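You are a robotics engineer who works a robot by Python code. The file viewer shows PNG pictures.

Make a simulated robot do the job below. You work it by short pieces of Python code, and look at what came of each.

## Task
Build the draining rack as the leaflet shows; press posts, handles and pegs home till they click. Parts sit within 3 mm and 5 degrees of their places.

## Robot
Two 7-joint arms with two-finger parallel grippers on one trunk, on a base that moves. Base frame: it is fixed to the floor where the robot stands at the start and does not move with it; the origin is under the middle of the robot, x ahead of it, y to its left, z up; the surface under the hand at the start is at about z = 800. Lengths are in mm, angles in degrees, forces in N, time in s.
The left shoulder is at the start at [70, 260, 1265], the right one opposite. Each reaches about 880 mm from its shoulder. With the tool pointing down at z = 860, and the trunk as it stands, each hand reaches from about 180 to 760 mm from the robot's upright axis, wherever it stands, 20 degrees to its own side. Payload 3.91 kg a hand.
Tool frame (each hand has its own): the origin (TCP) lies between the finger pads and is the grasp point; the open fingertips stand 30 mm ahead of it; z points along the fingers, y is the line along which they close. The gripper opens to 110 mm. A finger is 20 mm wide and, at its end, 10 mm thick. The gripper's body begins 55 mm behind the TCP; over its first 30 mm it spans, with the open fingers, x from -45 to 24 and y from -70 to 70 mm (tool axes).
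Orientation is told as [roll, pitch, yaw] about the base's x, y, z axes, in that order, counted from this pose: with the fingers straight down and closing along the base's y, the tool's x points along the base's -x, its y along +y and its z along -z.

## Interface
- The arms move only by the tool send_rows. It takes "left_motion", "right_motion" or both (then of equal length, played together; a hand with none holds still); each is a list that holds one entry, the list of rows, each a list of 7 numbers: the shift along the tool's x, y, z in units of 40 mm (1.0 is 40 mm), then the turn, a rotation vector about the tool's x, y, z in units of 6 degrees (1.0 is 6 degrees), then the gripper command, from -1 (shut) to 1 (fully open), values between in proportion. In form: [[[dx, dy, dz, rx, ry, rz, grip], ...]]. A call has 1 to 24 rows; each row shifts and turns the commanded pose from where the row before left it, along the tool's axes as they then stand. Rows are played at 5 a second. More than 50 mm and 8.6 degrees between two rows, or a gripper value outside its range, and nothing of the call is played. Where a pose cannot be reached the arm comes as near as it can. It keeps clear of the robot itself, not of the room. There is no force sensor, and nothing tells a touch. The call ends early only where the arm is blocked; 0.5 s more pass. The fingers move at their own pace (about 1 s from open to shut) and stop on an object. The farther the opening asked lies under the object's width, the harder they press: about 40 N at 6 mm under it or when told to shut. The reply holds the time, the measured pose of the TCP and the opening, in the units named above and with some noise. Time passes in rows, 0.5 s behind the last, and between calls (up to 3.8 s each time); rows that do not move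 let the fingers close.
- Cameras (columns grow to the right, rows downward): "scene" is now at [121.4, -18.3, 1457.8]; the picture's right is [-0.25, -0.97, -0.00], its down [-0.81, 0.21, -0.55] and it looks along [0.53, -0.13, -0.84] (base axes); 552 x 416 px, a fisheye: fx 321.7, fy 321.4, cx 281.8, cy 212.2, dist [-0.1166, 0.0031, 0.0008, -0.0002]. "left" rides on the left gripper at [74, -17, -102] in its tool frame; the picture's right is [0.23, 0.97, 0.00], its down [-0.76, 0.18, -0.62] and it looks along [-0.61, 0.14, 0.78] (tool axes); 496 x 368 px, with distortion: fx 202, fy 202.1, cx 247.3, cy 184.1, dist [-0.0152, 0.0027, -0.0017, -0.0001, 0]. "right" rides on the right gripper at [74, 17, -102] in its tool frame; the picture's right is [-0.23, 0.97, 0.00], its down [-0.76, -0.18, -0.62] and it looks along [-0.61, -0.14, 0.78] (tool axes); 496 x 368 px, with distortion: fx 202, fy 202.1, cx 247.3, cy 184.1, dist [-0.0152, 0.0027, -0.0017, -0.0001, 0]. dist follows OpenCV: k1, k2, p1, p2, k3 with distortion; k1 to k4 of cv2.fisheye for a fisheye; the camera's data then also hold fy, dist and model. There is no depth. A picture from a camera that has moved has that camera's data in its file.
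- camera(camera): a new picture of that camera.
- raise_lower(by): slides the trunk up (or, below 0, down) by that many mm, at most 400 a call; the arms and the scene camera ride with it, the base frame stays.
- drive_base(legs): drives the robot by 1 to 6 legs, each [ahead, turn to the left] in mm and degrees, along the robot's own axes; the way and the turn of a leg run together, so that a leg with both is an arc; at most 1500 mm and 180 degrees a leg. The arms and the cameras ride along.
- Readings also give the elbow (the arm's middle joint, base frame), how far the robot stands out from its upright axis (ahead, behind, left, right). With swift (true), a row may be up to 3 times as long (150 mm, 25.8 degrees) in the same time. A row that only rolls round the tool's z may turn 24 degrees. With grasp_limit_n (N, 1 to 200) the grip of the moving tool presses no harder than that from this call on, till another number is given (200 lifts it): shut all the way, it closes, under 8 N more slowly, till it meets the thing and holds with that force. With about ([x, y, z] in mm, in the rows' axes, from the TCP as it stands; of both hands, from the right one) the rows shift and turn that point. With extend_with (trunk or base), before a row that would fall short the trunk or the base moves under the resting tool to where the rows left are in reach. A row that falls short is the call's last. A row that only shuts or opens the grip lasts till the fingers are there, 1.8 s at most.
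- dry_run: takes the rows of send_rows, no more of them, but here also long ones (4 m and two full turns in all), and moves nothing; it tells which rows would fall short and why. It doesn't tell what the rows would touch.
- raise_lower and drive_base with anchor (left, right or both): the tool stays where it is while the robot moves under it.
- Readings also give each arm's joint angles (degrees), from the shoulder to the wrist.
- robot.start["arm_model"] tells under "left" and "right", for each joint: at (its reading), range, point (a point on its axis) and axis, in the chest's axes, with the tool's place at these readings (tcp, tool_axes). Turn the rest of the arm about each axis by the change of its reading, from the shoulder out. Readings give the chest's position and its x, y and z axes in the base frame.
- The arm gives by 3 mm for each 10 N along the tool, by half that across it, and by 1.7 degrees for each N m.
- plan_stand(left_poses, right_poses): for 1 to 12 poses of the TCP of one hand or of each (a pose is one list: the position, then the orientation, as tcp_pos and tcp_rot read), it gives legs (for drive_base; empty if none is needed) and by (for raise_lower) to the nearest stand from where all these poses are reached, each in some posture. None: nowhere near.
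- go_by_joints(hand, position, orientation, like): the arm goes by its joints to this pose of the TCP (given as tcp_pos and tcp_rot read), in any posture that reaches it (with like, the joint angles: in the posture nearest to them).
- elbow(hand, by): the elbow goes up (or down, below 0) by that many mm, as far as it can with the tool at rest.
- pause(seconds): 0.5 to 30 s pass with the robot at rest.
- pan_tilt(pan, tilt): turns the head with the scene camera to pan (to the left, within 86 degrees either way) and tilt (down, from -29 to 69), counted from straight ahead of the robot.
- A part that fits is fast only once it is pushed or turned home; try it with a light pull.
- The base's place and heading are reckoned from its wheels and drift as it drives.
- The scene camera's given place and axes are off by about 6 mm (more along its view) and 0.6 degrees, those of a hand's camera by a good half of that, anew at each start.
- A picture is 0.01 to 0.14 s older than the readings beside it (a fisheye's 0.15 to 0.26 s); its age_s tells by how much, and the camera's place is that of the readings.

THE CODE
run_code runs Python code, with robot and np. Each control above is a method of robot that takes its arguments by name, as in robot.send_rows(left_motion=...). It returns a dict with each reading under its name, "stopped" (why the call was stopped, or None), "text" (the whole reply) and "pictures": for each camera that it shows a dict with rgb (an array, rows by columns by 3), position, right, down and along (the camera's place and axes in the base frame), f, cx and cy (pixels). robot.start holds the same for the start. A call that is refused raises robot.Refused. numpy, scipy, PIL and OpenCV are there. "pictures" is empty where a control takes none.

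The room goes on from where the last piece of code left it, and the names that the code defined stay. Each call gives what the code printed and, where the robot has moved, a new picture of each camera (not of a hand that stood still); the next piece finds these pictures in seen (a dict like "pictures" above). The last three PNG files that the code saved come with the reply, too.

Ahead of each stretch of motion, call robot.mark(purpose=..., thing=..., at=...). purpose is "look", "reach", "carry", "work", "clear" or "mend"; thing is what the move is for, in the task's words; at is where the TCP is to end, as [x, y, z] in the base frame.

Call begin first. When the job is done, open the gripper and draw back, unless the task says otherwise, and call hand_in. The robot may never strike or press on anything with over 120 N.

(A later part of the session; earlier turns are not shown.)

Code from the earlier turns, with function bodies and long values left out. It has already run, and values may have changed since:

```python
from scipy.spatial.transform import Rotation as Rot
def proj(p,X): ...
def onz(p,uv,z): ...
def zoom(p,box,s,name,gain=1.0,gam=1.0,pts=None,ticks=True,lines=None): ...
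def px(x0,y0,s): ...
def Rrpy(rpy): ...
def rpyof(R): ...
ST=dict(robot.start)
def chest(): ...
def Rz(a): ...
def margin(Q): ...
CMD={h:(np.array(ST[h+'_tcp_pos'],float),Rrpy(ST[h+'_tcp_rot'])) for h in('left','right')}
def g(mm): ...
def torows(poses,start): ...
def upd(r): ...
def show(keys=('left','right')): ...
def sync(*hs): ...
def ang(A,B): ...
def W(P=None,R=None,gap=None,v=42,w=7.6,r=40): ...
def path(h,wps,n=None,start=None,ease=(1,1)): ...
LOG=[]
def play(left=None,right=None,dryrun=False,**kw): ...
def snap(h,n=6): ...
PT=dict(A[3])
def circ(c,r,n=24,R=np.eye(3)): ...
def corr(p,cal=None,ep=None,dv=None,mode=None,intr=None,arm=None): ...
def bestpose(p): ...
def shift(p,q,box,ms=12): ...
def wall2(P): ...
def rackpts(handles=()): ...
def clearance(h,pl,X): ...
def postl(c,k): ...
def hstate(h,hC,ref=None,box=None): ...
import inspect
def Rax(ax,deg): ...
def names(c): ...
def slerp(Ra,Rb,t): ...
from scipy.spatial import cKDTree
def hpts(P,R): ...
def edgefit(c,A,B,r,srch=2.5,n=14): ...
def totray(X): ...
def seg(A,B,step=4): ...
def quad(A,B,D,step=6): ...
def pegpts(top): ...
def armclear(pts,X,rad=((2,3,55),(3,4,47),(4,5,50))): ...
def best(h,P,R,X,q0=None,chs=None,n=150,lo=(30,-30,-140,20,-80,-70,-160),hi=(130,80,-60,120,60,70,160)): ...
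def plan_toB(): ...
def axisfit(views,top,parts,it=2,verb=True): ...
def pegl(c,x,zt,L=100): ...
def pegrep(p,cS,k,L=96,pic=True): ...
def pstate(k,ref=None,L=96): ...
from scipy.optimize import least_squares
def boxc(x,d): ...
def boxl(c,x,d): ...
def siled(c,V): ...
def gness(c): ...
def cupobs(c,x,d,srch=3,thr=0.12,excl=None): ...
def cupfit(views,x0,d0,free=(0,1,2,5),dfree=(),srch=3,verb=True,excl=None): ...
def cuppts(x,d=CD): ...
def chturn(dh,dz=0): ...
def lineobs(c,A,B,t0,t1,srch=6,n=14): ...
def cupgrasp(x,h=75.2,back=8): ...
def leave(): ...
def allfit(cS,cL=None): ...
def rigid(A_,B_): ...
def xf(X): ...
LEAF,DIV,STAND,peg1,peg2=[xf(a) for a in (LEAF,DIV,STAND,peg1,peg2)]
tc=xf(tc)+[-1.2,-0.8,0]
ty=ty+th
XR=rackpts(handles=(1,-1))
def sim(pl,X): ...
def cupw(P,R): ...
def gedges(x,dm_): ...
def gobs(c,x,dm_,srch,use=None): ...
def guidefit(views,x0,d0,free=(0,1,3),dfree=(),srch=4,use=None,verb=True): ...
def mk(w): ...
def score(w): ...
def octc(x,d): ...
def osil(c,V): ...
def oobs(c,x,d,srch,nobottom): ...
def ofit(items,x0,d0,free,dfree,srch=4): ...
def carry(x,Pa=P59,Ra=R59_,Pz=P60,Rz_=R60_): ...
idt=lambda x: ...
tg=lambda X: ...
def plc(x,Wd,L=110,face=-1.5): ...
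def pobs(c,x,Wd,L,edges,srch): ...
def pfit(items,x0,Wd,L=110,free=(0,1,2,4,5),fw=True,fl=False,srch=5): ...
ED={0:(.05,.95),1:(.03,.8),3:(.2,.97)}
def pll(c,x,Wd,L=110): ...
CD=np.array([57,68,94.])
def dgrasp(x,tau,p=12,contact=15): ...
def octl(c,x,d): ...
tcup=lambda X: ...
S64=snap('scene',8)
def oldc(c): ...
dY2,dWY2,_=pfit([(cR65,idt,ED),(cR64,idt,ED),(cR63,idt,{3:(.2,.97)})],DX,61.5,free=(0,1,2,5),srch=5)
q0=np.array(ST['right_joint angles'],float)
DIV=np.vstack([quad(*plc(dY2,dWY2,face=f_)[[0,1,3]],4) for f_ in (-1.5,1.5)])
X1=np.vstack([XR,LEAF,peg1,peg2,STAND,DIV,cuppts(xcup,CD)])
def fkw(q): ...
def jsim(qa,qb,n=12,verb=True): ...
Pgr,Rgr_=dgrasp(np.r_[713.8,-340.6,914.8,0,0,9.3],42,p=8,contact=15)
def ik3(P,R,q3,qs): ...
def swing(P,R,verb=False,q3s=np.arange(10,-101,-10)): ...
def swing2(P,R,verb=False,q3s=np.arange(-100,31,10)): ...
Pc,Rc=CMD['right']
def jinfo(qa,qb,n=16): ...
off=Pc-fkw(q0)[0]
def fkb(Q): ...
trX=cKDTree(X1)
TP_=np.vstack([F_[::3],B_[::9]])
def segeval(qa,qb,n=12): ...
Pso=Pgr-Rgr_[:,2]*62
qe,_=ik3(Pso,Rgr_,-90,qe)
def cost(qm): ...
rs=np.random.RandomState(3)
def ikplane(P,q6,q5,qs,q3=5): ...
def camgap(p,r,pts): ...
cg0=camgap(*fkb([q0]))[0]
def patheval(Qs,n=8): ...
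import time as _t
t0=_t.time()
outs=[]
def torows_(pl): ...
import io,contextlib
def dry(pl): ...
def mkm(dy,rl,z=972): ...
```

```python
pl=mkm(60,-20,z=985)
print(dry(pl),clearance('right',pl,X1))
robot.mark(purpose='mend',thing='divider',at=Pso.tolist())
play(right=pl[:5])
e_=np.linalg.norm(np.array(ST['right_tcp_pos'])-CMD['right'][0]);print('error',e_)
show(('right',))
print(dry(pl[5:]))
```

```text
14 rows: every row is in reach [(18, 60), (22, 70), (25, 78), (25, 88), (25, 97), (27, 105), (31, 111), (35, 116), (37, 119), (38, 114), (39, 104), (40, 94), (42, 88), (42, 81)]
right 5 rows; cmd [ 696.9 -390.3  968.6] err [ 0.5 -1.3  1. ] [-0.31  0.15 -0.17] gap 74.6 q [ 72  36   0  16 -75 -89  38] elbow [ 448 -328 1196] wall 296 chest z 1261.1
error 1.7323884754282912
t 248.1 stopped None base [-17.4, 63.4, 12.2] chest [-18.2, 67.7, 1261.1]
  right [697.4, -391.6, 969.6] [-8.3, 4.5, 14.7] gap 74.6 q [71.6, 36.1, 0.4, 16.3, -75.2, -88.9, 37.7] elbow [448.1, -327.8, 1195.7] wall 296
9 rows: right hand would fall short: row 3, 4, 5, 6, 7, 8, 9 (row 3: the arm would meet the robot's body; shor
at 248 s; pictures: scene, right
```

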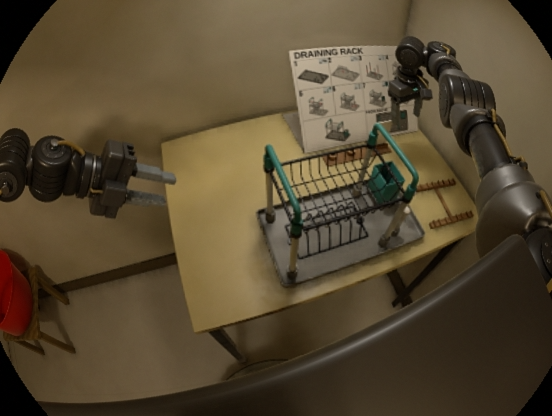

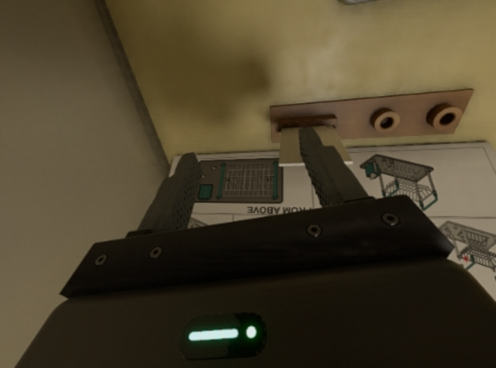

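```python
cp_,cR_=chest()
q1_=np.array(ST['right_joint angles'],float);Pc,Rc=CMD['right']
print(jinfo(q1_,qe));jsim(q1_,qe,9)
for x_,y_,z_,rl,pt in ((702,-400,990,-20,-15),(705,-420,985,-22,-15),(705,-420,985,-28,-12),(720,-420,990,-20,-18),(730,-420,990,-25,-15),(730,-400,990,-15,-20),(740,-420,1000,-22,-22),(715,-440,975,-25,-18),(745,-440,1000,-28,-15)):
    pl=path('right',[W([x_,y_,z_],Rrpy([rl,pt,14]),74,r=25,v=22,w=6.5),W([700,-365,990],Rrpy([rl*0.35,-38,12]),74,r=25,v=22,w=6.5),W(Pso,Rgr_,74,v=22,w=6.5)])
    print(x_,y_,z_,rl,pt,np.min(clearance('right',pl,X1),0),dry(pl))
```

```text
(array([ 37., 106., 149.]), 'dev 147', 'len 473', 'zmin 966')
   [ 698. -389.  968.] [-8.  4. 15.] (24, 96) [112, 123, 170] elbow [ 445. -326. 1194.] 173
   [ 729. -446. 1014.] [-18.  -7.   5.] (67, 121) [127, 141, 195] elbow [ 435. -350. 1200.] 153
   [ 756. -482. 1061.] [-25. -20.   1.] (101, 127) [144, 159, 218] elbow [ 422. -373. 1206.] 149
   [ 777. -495. 1099.] [-30. -32.   2.] (99, 135) [160, 177, 235] elbow [ 407. -396. 1211.] 155
   [ 791. -485. 1119.] [-32. -41.   7.] (94, 144) [178, 197, 240] elbow [ 390. -418. 1215.] 163
   [ 793. -460. 1113.] [-32. -47.  12.] (87, 147) [196, 216, 215] elbow [ 371. -439. 1218.] 179
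   [ 777. -424. 1081.] [-27. -49.  16.] (85, 151) [214, 221, 179] elbow [ 349. -460. 1221.] 181
   [ 736. -386. 1028.] [-15. -48.  14.] (84, 124) [232, 189, 138] elbow [ 325. -479. 1224.] 166
   [ 667. -348.  966.] [ -0. -42.   9.] (38, 78) [250, 159, 106] elbow [ 298. -497. 1228.] 152
702 -400 990 -20 -15 [25 81] 11 rows: every row is in reach
705 -420 985 -22 -15 [24 81] 11 rows: every row is in reach
705 -420 985 -28 -12 [22 81] 12 rows: every row is in reach
720 -420 990 -20 -18 [23 81] 11 rows: every row is in reach
730 -420 990 -25 -15 [21 81] 12 rows: every row is in reach
730 -400 990 -15 -20 [23 81] 11 rows: every row is in reach
740 -420 1000 -22 -22 [23 81] 11 rows: every row is in reach
715 -440 975 -25 -18 [17 81] 12 rows: every row is in reach
745 -440 1000 -28 -15 [22 81] 12 rows: every row is in reach
at 248 s; pictures: scene
```

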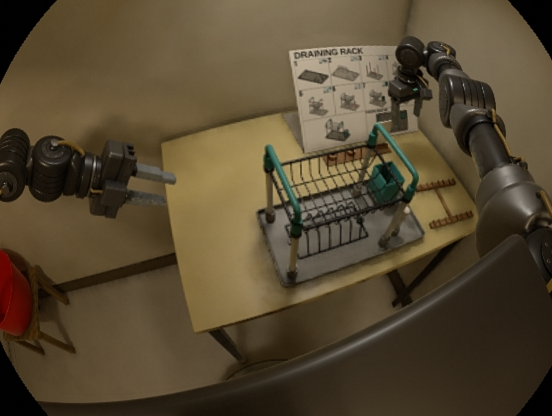

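```python
pl=path('right',[W([705,-420,985],Rrpy([-22,-15,14]),74,r=25,v=22,w=6.5),W([700,-365,990],Rrpy([-7.7,-38,12]),74,r=25,v=22,w=6.5),W(Pso,Rgr_,74,v=22,w=6.5)])
print(dry(pl),'wall',min(min(wall2(a) for a in (TP_@p[1].T+p[0])[::5]) for p in pl))
robot.mark(purpose='mend',thing='divider',at=Pso.tolist())
play(right=pl[:5])
e_=np.linalg.norm(np.array(ST['right_tcp_pos'])-CMD['right'][0]);a_=ang(Rrpy(ST['right_tcp_rot']),CMD['right'][1]);d_=dry(pl[5:]);print(e_,a_,d_)
if e_<4 and a_<1.5 and 'every row' in d_:
    play(right=pl[5:])
show(('right',))
```

```text
11 rows: every row is in reach wall 109.9767452293569
right 5 rows; cmd [ 703.5 -407.   985.2] err [-1.2 -0.4  0.2] [ 0.13  0.43 -0.16] gap 74.6 q [ 48  29  31  63 -82 -97  39] elbow [ 397 -311 1068] wall 320 chest z 1263.7
1.3085231592486481 0.47383859187171945 6 rows: every row is in reach
right 6 rows; cmd [ 665.  -348.6  969.7] err [ 1.9 -0.4  0.8] [-0.05  0.3   0.1 ] gap 74.6 q [  54    4   84   88  -85 -102    3] elbow [ 411 -161 1045] wall 467 chest z 1264.1
t 251.1 stopped None base [-17.4, 63.4, 12.2] chest [-18.2, 66.9, 1264.1]
  right [666.9, -349.0, 970.5] [0.0, -41.7, 9.4] gap 74.6 q [53.5, 3.7, 83.6, 88.0, -84.8, -101.5, 2.9] elbow [411.1, -160.7, 1044.7] wall 467
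at 251 s; pictures: scene, right
```

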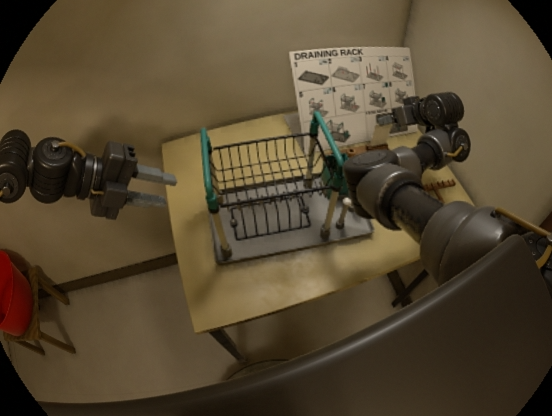

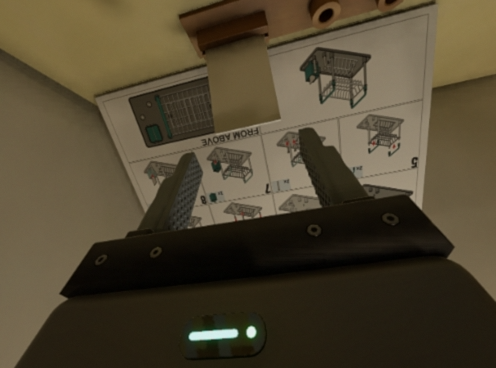

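```python
S70=snap('scene',8); R70=snap('right',8); L70=snap('left',8)
cS70,cR70,cL70=corr(S70),corr(R70),corr(L70)
zoom(S70,(170,80,490,290),3.6,'s.png',gain=1.5)
zoom(L70,(100,0,496,260),3,'l.png',gain=1.8)
show()
for l in LOG[-2:]: print(l[:700])
```

```text
t 251.1 stopped None base [-17.4, 63.4, 12.2] chest [-18.2, 66.9, 1264.1]
  left [430.9, 205.4, 1079.7] [47.6, -6.4, -159.0] gap 34.3 q [97.4, 36.1, -102.7, 119.2, -32.0, 4.3, 6.5] elbow [267.1, 600.4, 1300.1] wall 1241
  right [666.9, -349.0, 970.5] [0.0, -41.7, 9.4] gap 74.6 q [53.5, 3.7, 83.6, 88.0, -84.8, -101.5, 2.9] elbow [411.1, -160.7, 1044.7] wall 467
time_s: 249.4
left_tcp_pos: [430.7, 205.3, 1079.8]
left_tcp_rot: [47.6, -6.5, -159.0]
left_finger_gap: 34.3
left_joint angles: [97.5, 36.1, -102.7, 119.2, -32.0, 4.3, 6.5]
left_elbow: [267.6, 598.0, 1298.9]
right_tcp_pos: [702.3, -407.4, 985.4]
right_tcp_rot: [-18.3, -18.4, 13.8]
right_finger_gap: 74.6
right_joint angles: [48.0, 29.2, 30.8, 62.8, -82.0, -96.8, 39.4]
right_elbow: [396.9, -311.3, 1067.5]
right joints allow a turn about the tool's z of: [270.0, -210.0]
trunk travel left (down, up): [-774.0, 166.0]
robot x, y, heading: [-17.4, 63.4, 12.2]
stands out: [630.0, 284.0, 530.0, 672.0]
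chest position: [-18.4, 67.0, 1263.7]
chest axes: [[0.9774, 0.2115, 0.0], [-0.2115, 0.9774, 0.0], [0.
time_s: 251.1
left_tcp_pos: [430.9, 205.4, 1079.7]
left_tcp_rot: [47.6, -6.4, -159.0]
left_finger_gap: 34.3
left_joint angles: [97.4, 36.1, -102.7, 119.2, -32.0, 4.3, 6.5]
left_elbow: [267.1, 600.4, 1300.1]
right_tcp_pos: [666.9, -349.0, 970.5]
right_tcp_rot: [0.0, -41.7, 9.4]
right_finger_gap: 74.6
right_joint angles: [53.5, 3.7, 83.6, 88.0, -84.8, -101.5, 2.9]
right_elbow: [411.1, -160.7, 1044.7]
right joints allow a turn about the tool's z of: [280.0, 0.0]
trunk travel left (down, up): [-774.0, 166.0]
robot x, y, heading: [-17.4, 63.4, 12.2]
stands out: [611.0, 284.0, 529.0, 607.0]
chest position: [-18.2, 66.9, 1264.1]
chest axes: [[0.9773, 0.2119, -0.0002], [-0.2119, 0.9773, 0.0001], [0.
at 251 s; pictures: s.png, l.png
```

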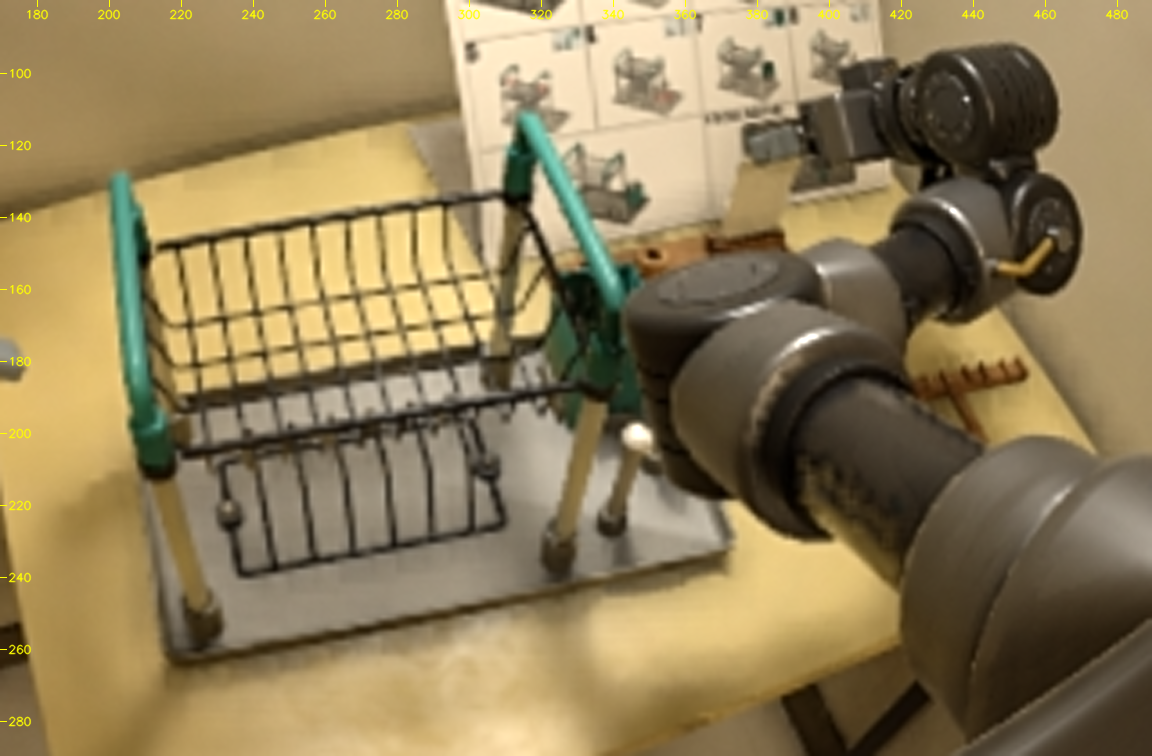

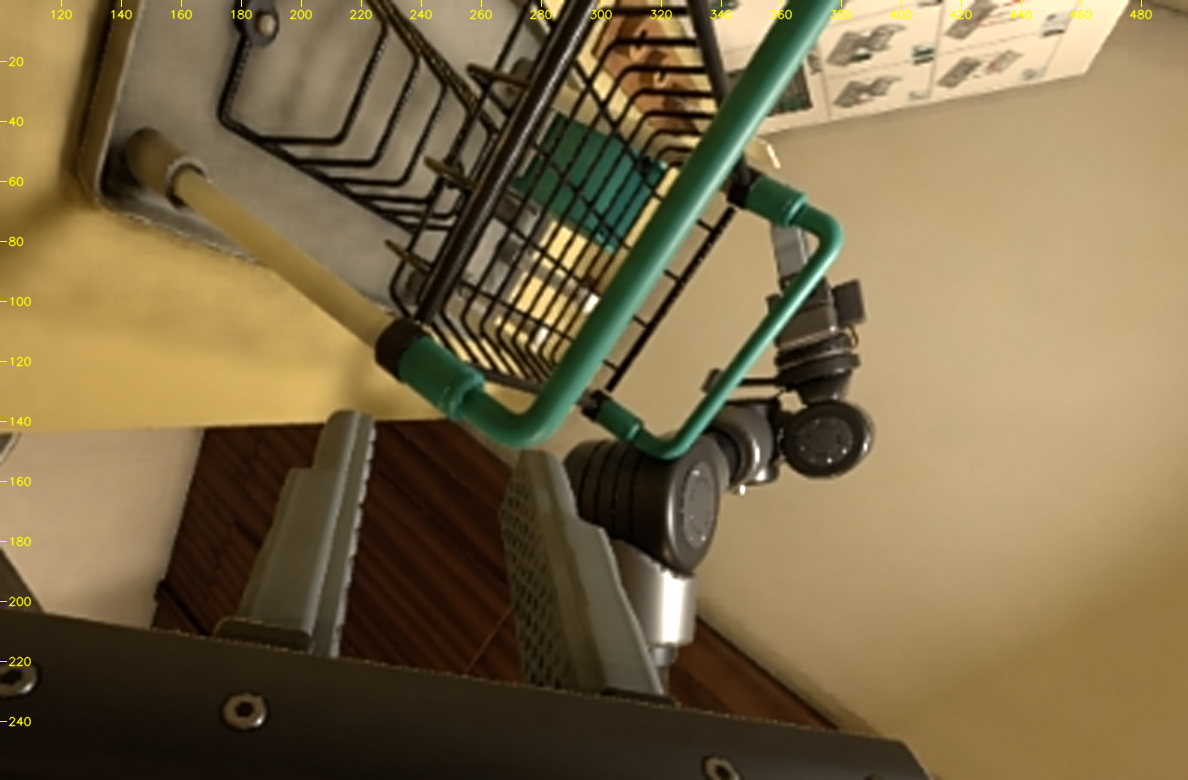

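```python
HOME=(tc.copy(),ty)
S=px(170,80,3.6)
feet={'NL':(203,608),'NR':(558,540),'FR':(497,362)}
for k,u_ in feet.items(): print(k,onz(cS70,np.array(S(*u_)) if callable(S) else u_,839.6))
```

```text
NL [[437.78 116.82 839.6 ]]
NR [[ 450.04 -105.    839.6 ]]
FR [[595.68 -97.75 839.6 ]]
at 251 s; pictures: none, as the robot has not moved
```

```python
def setrack(c_,yaw):
    global tc,ty,XR
    tc=np.array([c_[0],c_[1],839.58]);ty=yaw
    for k,v in {'FL':(75,115),'FR':(75,-115),'NL':(-75,115),'NR':(-75,-115)}.items(): PT[k]=tc+Rz(ty)@[v[0],v[1],0]
    PT['g1']=tc+Rz(ty)@[-60,-157,-13.1];PT['g2']=tc+Rz(ty)@[-20,-203.2,-13.1]
    XR=rackpts(handles=(1,-1))
setrack([518,9],3)
def rackfit(views,it=3,srch=4):
    for i in range(it):
        A_=[];b_=[]
        for c,ks in views:
            for k in ks:
                for z0,z1,r in ((15,60,7.5),(60,115,7.5),(160,178,8.8)):
                    o,rr,n_=edgefit(c,PT[k]+[0,0,z0],PT[k]+[0,0,z1],r,srch=srch if i==0 else 3)
                    if abs(rr-r)>1.6: continue
                    d=PT[k]-tc;w_=300/np.linalg.norm(PT[k]+[0,0,80]-c['position'])*(1.3 if c['name']=='scene' else 1)
                    A_.append(w_*np.array([n_[0],n_[1],np.radians(1)*(d[0]*n_[1]-d[1]*n_[0])]));b_.append(w_*o)
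        A_=np.array(A_);b_=np.array(b_);s_=least_squares(lambda v:A_@v-b_,np.zeros(3),loss='soft_l1',f_scale=0.5)
        setrack(tc[:2]+s_.x[:2],ty+s_.x[2])
    print('rack',tc,ty,'n',len(b_),'med',np.median(np.abs(s_.fun)).round(2))
rackfit([(cS70,('NL','NR','FR')),(cL70,('NL',))],it=4,srch=7)
def cupnow(): return np.r_[(tc+Rz(ty)@[51.6,-180,0])[:2],804.8,0,0,ty+90]
def overlay(c):
    ls=[]
    for k in ('FL','FR','NL','NR'): ls+=[proj(c,circ(PT[k]+[0,0,z],r,20)) for z,r in ((0,12),(153.6,10.3))]
    for k in ('g1','g2'): ls+=[proj(c,circ(PT[k]+[0,0,z],r,20)) for z,r in ((0,10.5),(78,9))]
    for s in (1,-1):
        ls.append(proj(c,seg(tc+Rz(ty)@[-60,s*115,212.2],tc+Rz(ty)@[60,s*115,212.2])))
        ls.append(proj(c,circ(tc+Rz(ty)@[-1,[0,87.7,-87.7][s]+0,-21.3]+Rz(ty)@[0.0,0.9,0],4,12)))
    return ls+boxl(c,cupnow(),CD)[4:]
zoom(S70,(190,100,390,280),5.5,'s.png',gain=1.5,lines=overlay(cS70))
zoom(L70,(120,0,400,170),4,'l.png',gain=1.8,lines=overlay(cL70))
print('moved by',tc-HOME[0],ty-HOME[1])
```

```text
rack [525.18   8.75 839.58] 3.1721374498317 n 11 med 0.16
moved by [ 62.33 126.59  -0.  ] -5.990759550145929
at 251 s; pictures: s.png, l.png
```

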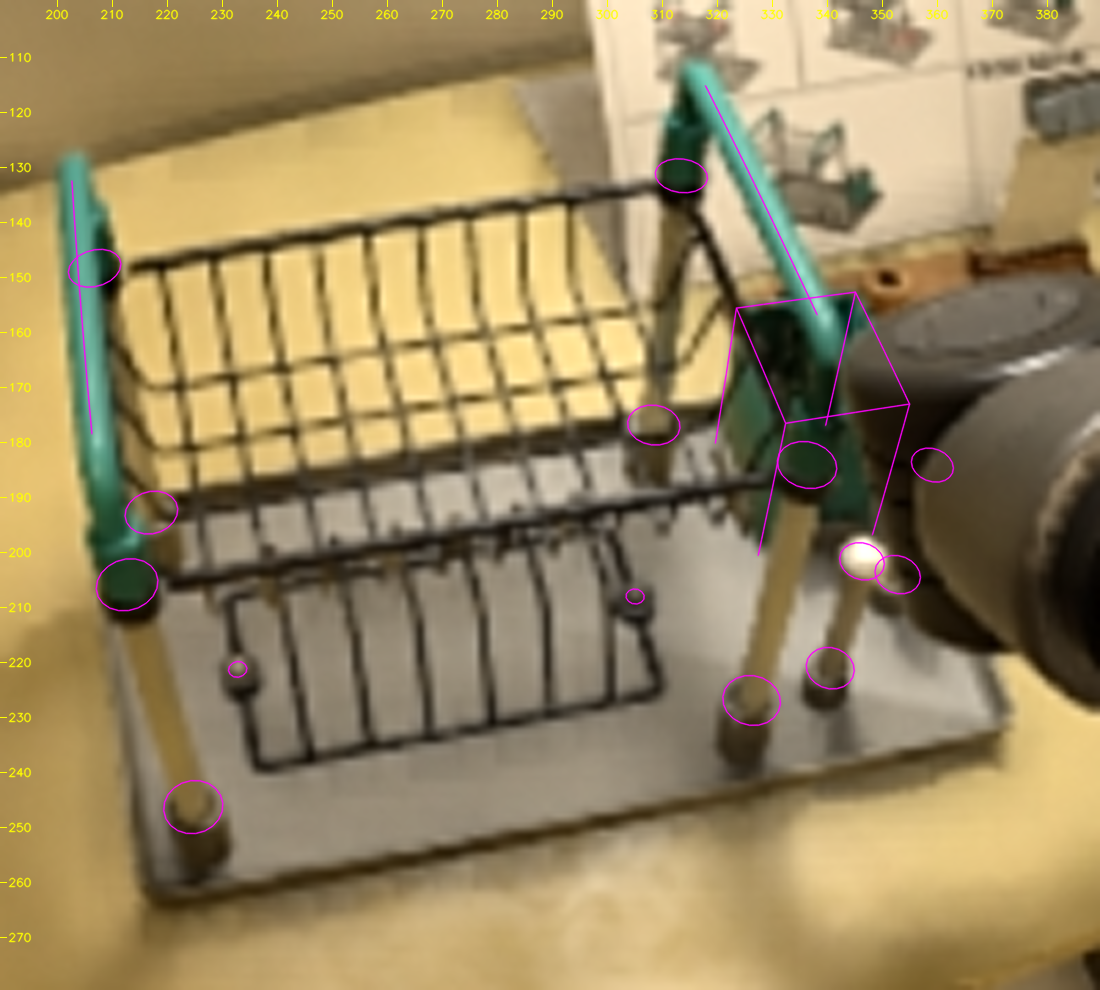

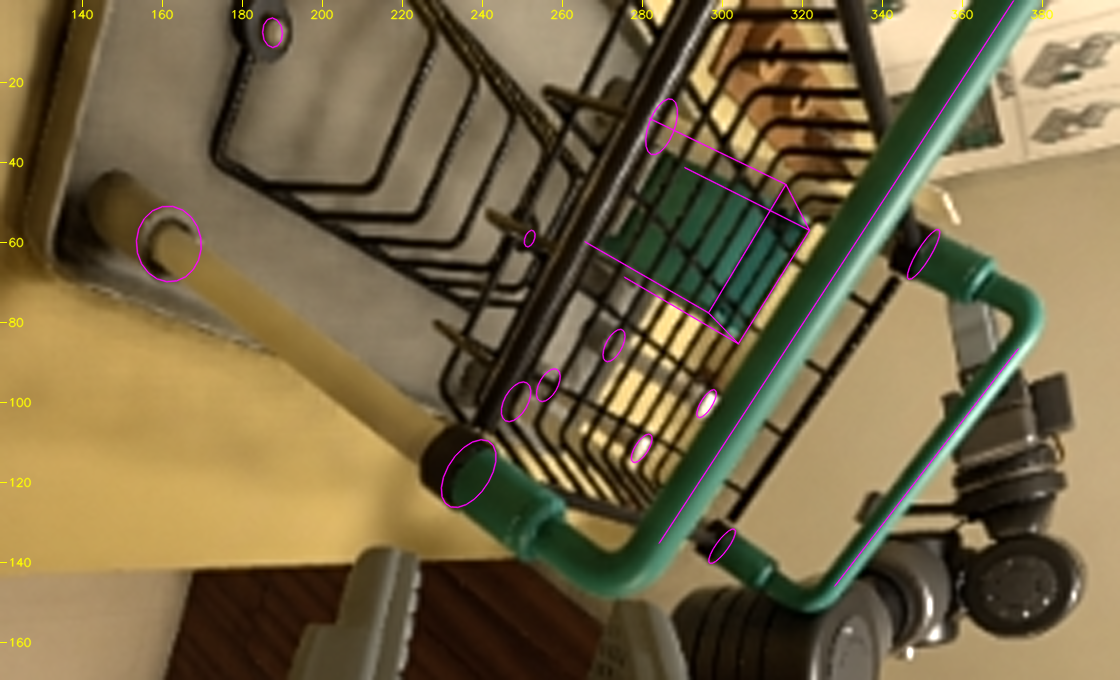

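```python
print('peg stand shift',shift(S64,S70,(343,146,362,155),ms=4),'leaflet',shift(S64,S70,(288,48,318,100)),'post stand',shift(S64,S70,(432,178,456,192),ms=4))
peg1=pegpts(np.r_[PT['g1'][:2],908.5]);peg2=pegpts(np.r_[PT['g2'][:2],908.5])
TRAY=np.vstack([seg(tc+Rz(ty)@a,tc+Rz(ty)@b_) for a,b_ in zip(*(lambda L:(L,L[1:]+L[:1]))([np.array([x_,y_,-20.]) for x_,y_ in ((-105,-228),(105,-228),(105,140),(-105,140))]))])
def mkX(): return np.vstack([XR,LEAF,peg1,peg2,STAND,DIV,cuppts(cupnow(),CD),TRAY])
X1=mkX();trX=cKDTree(X1);cp_,cR_=chest()
q2_=np.array(ST['right_joint angles'],float)
def wallv(P): return (P[...,1]-(-627+0.177*(P[...,0]-404)))*0.985
def armdist(pts):
    s=np.linspace(0,1,10)[None,:,None];N=len(pts)
    f_=lambda a,b_,r:trX.query((pts[:,a,None]*(1-s)+pts[:,b_,None]*s).reshape(-1,3))[0].reshape(N,-1).min(1)-r
    return np.min([f_(2,3,62),f_(3,4,55),f_(4,5,50),trX.query(pts[:,3])[0]-64],0)
def patheval(Qs,n=10,verb=False):
    Q=np.vstack([Qs[0][None]]+[a+np.linspace(0,1,n+1)[1:,None]*(b_-a) for a,b_ in zip(Qs,Qs[1:])]);p,r,pts=fkb(Q);N=len(Q)
    TW=np.einsum('nij,kj->nki',r,TP_)+p[:,None]
    ct=np.minimum(trX.query(TW.reshape(-1,3),distance_upper_bound=90)[0].reshape(N,-1).min(1),90)
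    ca=armdist(pts);wt=wallv(TW).min(1);wa=wallv(pts[:,3:]).min(1)
    dl=np.linalg.norm(np.diff(p,axis=0),axis=1);de=np.r_[0,np.cumsum(np.linalg.norm(np.diff(pts[:,3],axis=0),axis=1))]
    rot=np.linalg.norm(Rot.from_matrix(r[1:]@r[:-1].transpose(0,2,1)).as_rotvec(),axis=1).sum();cg=camgap(p,r,pts)
    pen=np.maximum(40-ct,0).sum()+np.maximum(np.minimum(ca[0]+0.3*de,50)-ca,0).sum()+np.maximum(min(cg[0],95)-cg,0).sum()+np.maximum(70-wt,0).sum()+np.maximum(130-wa,0).sum()+3*np.maximum(10-margin(np.array(Qs[1:])),0).sum()+np.maximum(950-p[:,2],0).sum()
    if verb:
        for i in range(0,N,1): print(Q[i].round().astype(int),p[i].round(),np.round(rpyof(r[i])),'tool %.0f arm %.0f cam %.0f wall %.0f/%.0f'%(ct[i],ca[i],cg[i],wt[i],wa[i]),'elbow',pts[i,3].round())
    return dl.sum()+200*rot+15*pen+0.3*np.abs(np.diff(Qs,axis=0)).sum(),dl.sum(),np.degrees(rot),pen
print(patheval([q2_,qe],verb=True))
outs=[]
for sts in ([[30,35,20,88,-70,-55,55]],[[35,25,35,85,-75,-70,40],[30,62,-20,90,-50,-30,85]],[[45,40,10,90,-60,-60,55]]):
    V=np.array(sts,float);c0=patheval([q2_,*V,qe])[0];sg=6
    for i in range(800):
        V2=V+rs.randn(*V.shape)*sg*(rs.rand(*V.shape)<0.4);c2_=patheval([q2_,*V2,qe])[0]
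        if c2_<c0:V,c0=V2,c2_
        if i%200==199: sg*=0.55
    print(V.round().tolist(),np.round(patheval([q2_,*V,qe])));outs.append((c0,V))
```

```text
peg stand shift (array([-0.13,  0.05]), 0.55) leaflet (array([0.06, 0.12]), 0.99) post stand (array([0.01, 0.13]), 0.98)
[  54    4   84   88  -85 -102    3] [ 667. -349.  970.] [ -0. -42.   9.] tool 43 arm 4 cam 69 wall 170/226 elbow [ 414. -162. 1043.]
[ 56  11  66  89 -80 -93  13] [ 713. -379. 1092.] [-10. -52.  12.] tool 90 arm 38 cam 82 wall 136/200 elbow [ 428. -204. 1067.]
[ 58  18  49  90 -75 -85  23] [ 741. -377. 1201.] [-23. -61.  20.] tool 90 arm 80 cam 97 wall 134/198 elbow [ 436. -243. 1093.]
[ 60  25  32  90 -70 -77  33] [ 758. -348. 1285.] [-38. -67.  35.] tool 90 arm 123 cam 113 wall 158/216 elbow [ 438. -280. 1118.]
[ 62  32  14  91 -65 -69  43] [ 769. -305. 1332.] [-53. -69.  52.] tool 90 arm 164 cam 130 wall 200/244 elbow [ 435. -315. 1142.]
[ 64  40  -3  92 -60 -60  53] [ 778. -262. 1339.] [-60. -68.  62.] tool 90 arm 202 cam 145 wall 242/270 elbow [ 426. -349. 1163.]
[ 66  47 -21  93 -55 -52  63] [ 784. -232. 1307.] [-57. -66.  63.] tool 90 arm 236 cam 157 wall 270/241 elbow [ 412. -381. 1182.]
[ 68  54 -38  94 -50 -44  73] [ 784. -224. 1243.] [-45. -64.  55.] tool 90 arm 241 cam 167 wall 274/214 elbow [ 392. -412. 1198.]
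[ 70  61 -55  94 -44 -36  83] [ 769. -244. 1158.] [-29. -60.  41.] tool 90 arm 205 cam 175 wall 254/188 elbow [ 366. -443. 1211.]
[ 72  68 -73  95 -39 -27  93] [ 732. -288. 1063.] [-13. -52.  25.] tool 90 arm 194 cam 180 wall 217/165 elbow [ 335. -471. 1222.]
[ 74  76 -90  96 -34 -19 104] [ 667. -348.  969.] [  0. -42.   9.] tool 42 arm 211 cam 182 wall 170/146 elbow [ 298. -498. 1231.]
(np.float64(1352.986225372894), np.float64(883.9320372438576), np.float64(90.72202967370373), np.float64(0.0))
[[30.0, 46.0, 15.0, 76.0, -74.0, -44.0, 60.0]] [781. 442.  48.   0.]
[[33.0, 25.0, 34.0, 85.0, -72.0, -71.0, 45.0], [30.0, 67.0, -21.0, 92.0, -55.0, -33.0, 89.0]] [607. 311.  36.   0.]
[[31.0, 48.0, 10.0, 80.0, -74.0, -47.0, 69.0]] [777. 438.  48.   0.]
at 251 s; pictures: none, as the robot has not moved
```

```python
for c0,V in outs[:2]:
    print(V.round(1));patheval([q2_,*V,qe],n=6,verb=True)
qa=np.array([30,46,15,76,-74,-44,60.])
# self-motion from the via posture outward
p_,r_,_=fkw(outs[0][1][0]);print(p_,rpyof(r_))
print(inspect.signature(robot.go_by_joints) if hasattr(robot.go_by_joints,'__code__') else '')
```

```text
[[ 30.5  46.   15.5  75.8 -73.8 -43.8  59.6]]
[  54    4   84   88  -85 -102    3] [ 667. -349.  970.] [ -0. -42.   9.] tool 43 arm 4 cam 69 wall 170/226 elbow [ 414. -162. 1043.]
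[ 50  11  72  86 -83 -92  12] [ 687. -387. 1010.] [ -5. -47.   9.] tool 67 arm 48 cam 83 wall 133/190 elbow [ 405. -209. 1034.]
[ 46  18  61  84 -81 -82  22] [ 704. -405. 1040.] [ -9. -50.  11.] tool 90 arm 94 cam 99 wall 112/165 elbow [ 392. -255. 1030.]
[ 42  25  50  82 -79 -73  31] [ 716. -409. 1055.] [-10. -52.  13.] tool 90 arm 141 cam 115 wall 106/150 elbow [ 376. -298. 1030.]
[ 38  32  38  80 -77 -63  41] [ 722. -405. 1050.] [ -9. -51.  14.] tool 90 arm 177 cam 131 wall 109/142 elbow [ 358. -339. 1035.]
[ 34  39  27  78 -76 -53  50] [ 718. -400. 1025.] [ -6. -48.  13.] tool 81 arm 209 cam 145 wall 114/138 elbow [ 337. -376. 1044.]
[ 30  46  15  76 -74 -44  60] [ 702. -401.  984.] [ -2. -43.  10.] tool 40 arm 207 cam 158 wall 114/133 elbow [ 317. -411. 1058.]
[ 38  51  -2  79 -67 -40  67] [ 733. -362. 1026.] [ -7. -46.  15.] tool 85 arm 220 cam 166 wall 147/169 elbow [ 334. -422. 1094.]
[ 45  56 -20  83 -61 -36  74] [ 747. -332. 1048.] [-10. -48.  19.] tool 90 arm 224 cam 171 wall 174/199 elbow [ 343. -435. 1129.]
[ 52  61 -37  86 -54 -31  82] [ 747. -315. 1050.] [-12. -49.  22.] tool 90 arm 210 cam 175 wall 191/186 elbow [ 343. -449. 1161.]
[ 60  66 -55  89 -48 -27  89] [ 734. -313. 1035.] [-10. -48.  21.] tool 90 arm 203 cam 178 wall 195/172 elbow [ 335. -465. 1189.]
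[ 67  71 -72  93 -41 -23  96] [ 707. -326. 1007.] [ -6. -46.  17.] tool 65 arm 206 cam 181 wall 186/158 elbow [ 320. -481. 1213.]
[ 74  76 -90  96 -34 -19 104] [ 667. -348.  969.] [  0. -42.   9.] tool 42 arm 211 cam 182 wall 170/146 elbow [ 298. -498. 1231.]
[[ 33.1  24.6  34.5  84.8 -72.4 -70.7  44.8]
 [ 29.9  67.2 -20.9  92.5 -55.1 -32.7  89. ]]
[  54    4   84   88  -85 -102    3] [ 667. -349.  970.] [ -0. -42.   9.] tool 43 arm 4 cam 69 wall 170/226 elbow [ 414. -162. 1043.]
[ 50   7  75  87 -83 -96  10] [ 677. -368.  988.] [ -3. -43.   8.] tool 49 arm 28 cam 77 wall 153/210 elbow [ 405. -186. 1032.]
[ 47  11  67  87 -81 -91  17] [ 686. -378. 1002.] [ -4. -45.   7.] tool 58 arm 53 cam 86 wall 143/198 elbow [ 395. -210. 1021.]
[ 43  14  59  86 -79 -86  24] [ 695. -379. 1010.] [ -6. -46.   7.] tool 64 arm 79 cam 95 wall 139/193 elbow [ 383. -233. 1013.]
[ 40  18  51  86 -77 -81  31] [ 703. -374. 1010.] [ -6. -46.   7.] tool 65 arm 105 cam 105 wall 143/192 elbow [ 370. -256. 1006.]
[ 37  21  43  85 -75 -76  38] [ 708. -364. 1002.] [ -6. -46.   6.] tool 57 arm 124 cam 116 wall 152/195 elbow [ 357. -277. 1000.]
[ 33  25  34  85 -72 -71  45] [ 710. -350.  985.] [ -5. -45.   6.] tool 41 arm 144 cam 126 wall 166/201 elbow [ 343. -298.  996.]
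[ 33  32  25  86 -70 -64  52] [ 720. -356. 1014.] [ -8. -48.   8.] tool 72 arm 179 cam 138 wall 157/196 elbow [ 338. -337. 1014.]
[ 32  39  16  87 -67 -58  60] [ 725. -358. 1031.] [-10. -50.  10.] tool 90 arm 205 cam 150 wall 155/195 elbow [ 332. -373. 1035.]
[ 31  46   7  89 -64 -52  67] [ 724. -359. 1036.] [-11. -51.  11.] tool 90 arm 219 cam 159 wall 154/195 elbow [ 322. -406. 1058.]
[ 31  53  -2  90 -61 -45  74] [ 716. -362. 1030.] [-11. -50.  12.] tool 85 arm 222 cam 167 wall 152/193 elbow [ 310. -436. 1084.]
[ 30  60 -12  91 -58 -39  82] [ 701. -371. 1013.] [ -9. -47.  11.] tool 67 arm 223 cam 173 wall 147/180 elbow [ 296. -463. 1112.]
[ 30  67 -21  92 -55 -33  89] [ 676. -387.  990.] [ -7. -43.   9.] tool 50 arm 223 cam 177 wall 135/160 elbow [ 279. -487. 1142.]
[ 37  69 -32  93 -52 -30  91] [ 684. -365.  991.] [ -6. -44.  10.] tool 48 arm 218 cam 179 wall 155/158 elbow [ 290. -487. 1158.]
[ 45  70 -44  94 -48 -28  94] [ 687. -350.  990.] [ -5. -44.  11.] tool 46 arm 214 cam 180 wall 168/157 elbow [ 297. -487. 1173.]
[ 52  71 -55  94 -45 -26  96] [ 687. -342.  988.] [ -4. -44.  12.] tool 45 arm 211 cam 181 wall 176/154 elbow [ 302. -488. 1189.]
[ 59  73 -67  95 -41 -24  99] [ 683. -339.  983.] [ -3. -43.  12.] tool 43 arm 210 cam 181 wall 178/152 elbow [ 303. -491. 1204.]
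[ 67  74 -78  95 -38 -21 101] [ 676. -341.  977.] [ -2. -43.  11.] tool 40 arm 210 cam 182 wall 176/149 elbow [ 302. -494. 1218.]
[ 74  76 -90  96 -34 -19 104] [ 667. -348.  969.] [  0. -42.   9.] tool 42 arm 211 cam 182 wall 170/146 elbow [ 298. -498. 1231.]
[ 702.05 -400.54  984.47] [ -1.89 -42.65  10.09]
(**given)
at 251 s; pictures: none, as the robot has not moved
```

```python
qv=outs[0][1][0].copy()
p_,r_,_=fkw(qv)
robot.mark(purpose='mend',thing='divider',at=p_.tolist())
r1=robot.go_by_joints(hand='right',position=[float(a) for a in p_],orientation=[float(a) for a in rpyof(r_)],like=[float(a) for a in qv])
upd(r1);print(r1['stopped'],r1['text'][-400:])
show(('right',))
sync('right')
cp_,cR_=chest();q3_=np.array(ST['right_joint angles'],float)
print(patheval([q3_,qe],n=8,verb=True))
```

```text
None inger_gap: 74.6
right_joint angles: [30.4, 46.2, 15.1, 75.7, -73.5, -43.5, 59.6]
right_elbow: [315.5, -414.2, 1057.0]
trunk travel left (down, up): [-774.0, 166.0]
robot x, y, heading: [-17.4, 63.4, 12.2]
stands out: [635.0, 284.0, 529.0, 708.0]
chest position: [-18.1, 66.9, 1263.5]
chest axes: [[0.9773, 0.2117, -0.0003], [-0.2117, 0.9773, 0.0001], [0.0003, 0.0, 1.0]]
head pan, tilt: [-22.1, 55.9]
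t 253.7 stopped None base [-17.4, 63.4, 12.2] chest [-18.1, 66.9, 1263.5]
  right [701.3, -400.0, 982.6] [-2.0, -42.7, 10.2] gap 74.6 q [30.4, 46.2, 15.1, 75.7, -73.5, -43.5, 59.6] elbow [315.5, -414.2, 1057.0] wall 231
[ 30  46  15  76 -74 -44  60] [ 702. -401.  983.] [ -2. -43.  10.] tool 39 arm 206 cam 158 wall 113/132 elbow [ 316. -412. 1058.]
[ 36  50   2  78 -69 -40  65] [ 727. -372. 1016.] [ -6. -45.  14.] tool 73 arm 215 cam 164 wall 138/160 elbow [ 330. -420. 1085.]
[ 41  54 -11  81 -64 -37  71] [ 742. -347. 1038.] [ -9. -47.  18.] tool 90 arm 224 cam 169 wall 161/185 elbow [ 339. -429. 1111.]
[ 47  57 -24  83 -59 -34  76] [ 748. -327. 1049.] [-11. -48.  20.] tool 90 arm 220 cam 172 wall 179/196 elbow [ 344. -439. 1137.]
[ 52  61 -37  86 -54 -31  82] [ 747. -316. 1049.] [-12. -48.  22.] tool 90 arm 210 cam 175 wall 191/185 elbow [ 343. -450. 1161.]
[ 58  65 -51  88 -49 -28  87] [ 738. -313. 1039.] [-11. -48.  21.] tool 90 arm 204 cam 178 wall 195/175 elbow [ 338. -461. 1182.]
[ 63  68 -64  91 -44 -25  93] [ 722. -318. 1021.] [ -9. -47.  19.] tool 82 arm 203 cam 180 wall 191/165 elbow [ 328. -473. 1201.]
[ 69  72 -77  94 -39 -22  98] [ 698. -331.  997.] [ -5. -45.  15.] tool 54 arm 209 cam 181 wall 182/155 elbow [ 315. -486. 1217.]
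[ 74  76 -90  96 -34 -19 104] [ 667. -348.  968.] [  0. -42.   9.] tool 41 arm 210 cam 182 wall 170/146 elbow [ 298. -498. 1230.]
(np.float64(431.49004040389286), np.float64(242.81794984766998), np.float64(21.50300952252385), np.float64(1.4478575837109915))
at 254 s; pictures: scene, right
```

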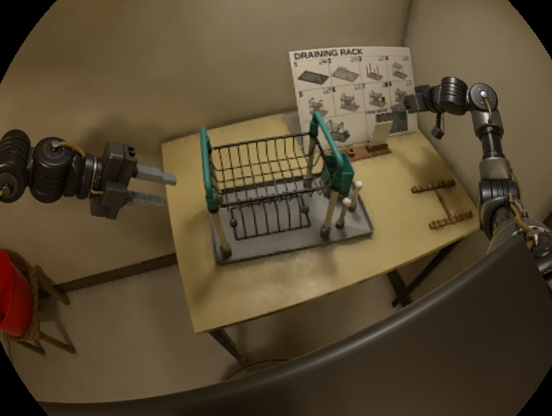

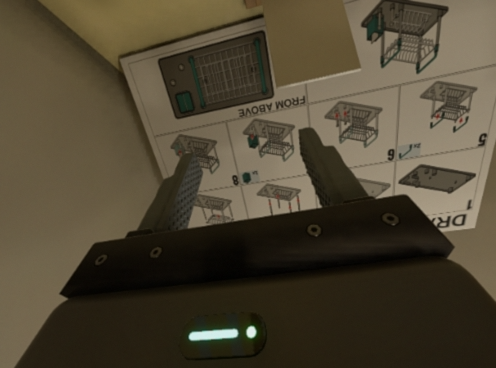

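```python
robot.mark(purpose='mend',thing='divider',at=Pso.tolist())
r1=robot.go_by_joints(hand='right',position=[float(a) for a in Pso],orientation=[float(a) for a in rpyof(Rgr_)],like=[float(a) for a in qe])
upd(r1);print(r1['stopped'])
show(('right',))
CMD['right']=(Pso.copy(),Rgr_.copy())
R71=snap('right',8);cR71=corr(R71);S71=snap('scene',8);cS71=corr(S71)
print('best',bestpose(R71)[0],rpyof(bestpose(R71)[1]))
dA,_,_=pfit([(cR71,idt,ED)],dY2,60.46,free=(0,1,2),fw=False,srch=4)
rackfit([(cS71,('NL','NR','FR')),(corr(snap('left',6)),('NL',))])
zoom(S71,(190,100,400,280),5,'s.png',gain=1.5,lines=overlay(cS71))
```

```text
None
t 257.1 stopped None base [-17.4, 63.4, 12.2] chest [-19.5, 67.5, 1263.7]
  right [664.7, -349.3, 970.3] [0.0, -42.0, 9.3] gap 74.6 q [73.7, 75.9, -89.1, 96.4, -34.8, -19.2, 103.5] elbow [294.9, -498.5, 1229.8] wall 151
best [ 665.   -349.4   969.48] [ -0.13 -42.02   9.4 ]
plate [ 712.29 -341.17  915.04    0.      0.      8.79] W 60.46 L 110.00 [42] med 0.20
rack [525.15   8.64 839.58] 3.224526483837057 n 10 med 0.13
at 257 s; pictures: scene, right, s.png
```

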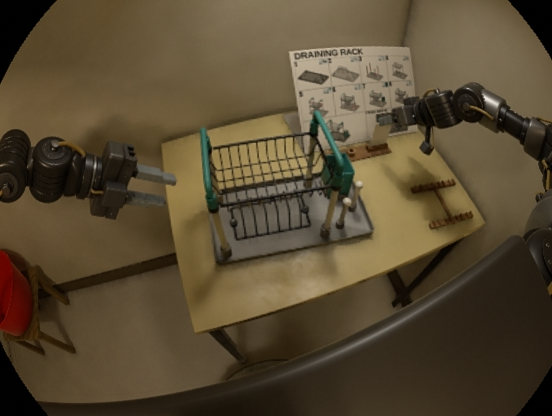

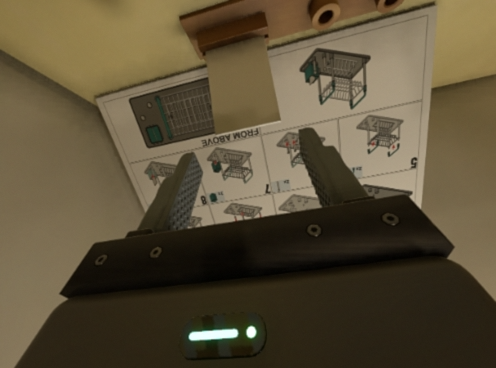

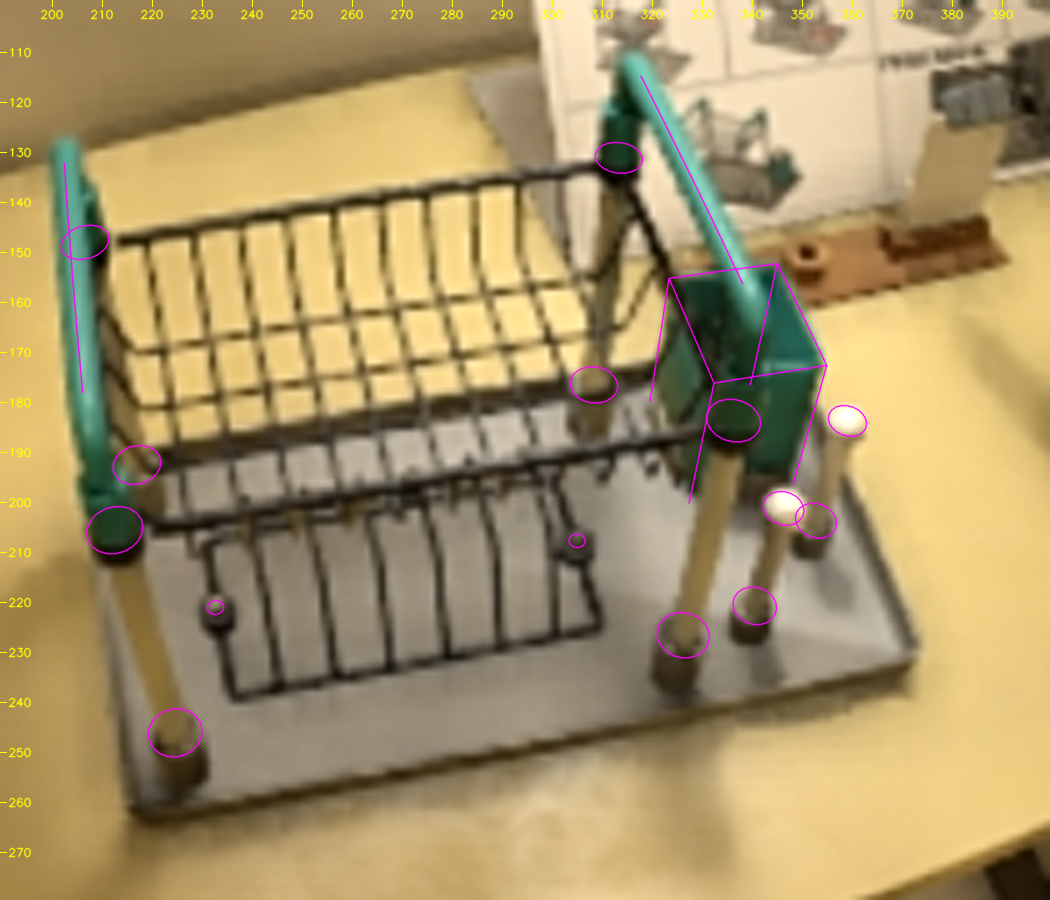

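```python
def small(h,wps,maxang=3,maxd=130):
    pl=path(h,wps);Pc,Rc=CMD[h]
    assert max(ang(p[1],Rc) for p in pl)<maxang and max(np.linalg.norm(p[0]-Pc) for p in pl)<maxd
    play(**{h:pl})
Pgr,Rgr_=dgrasp(np.r_[713.3,-340.6,915.0,0,0,9.3],42,p=8,contact=15)
Pgr=Pgr+[0,0.3,-0.7]
robot.mark(purpose='reach',thing='divider',at=Pgr.tolist())
small('right',[W(Pgr,Rgr_,74,v=20)])
R72=snap('right',8); cR72=corr(R72)
dZ,_,_=pfit([(cR72,idt,ED)],dA,60.46,free=(0,1,2),fw=False,srch=4)
Pb,Rb=bestpose(R72);print('top in tool',Rb.T@(dZ[:3]-Pb),rpyof(Rb))
zoom(R72,(160,0,340,200),5,'r.png',gain=1.6,lines=pll(cR72,dZ,60.46))
```

```text
right 5 rows; cmd [ 705.4 -341.6  923.1] err [-1.1 -1.1 -0. ] [-0.02  0.1   0.1 ] gap 74.6 q [ 69  68 -90  84 -29 -16 100] elbow [ 329 -470 1205] wall 174 chest z 1263.7
plate [ 712.42 -340.35  915.07    0.      0.      8.79] W 60.46 L 110.00 [41] med 0.18
top in tool [-1.42  0.77 10.86] [ -0.06 -41.96   9.43]
at 259 s; pictures: scene, right, r.png
```

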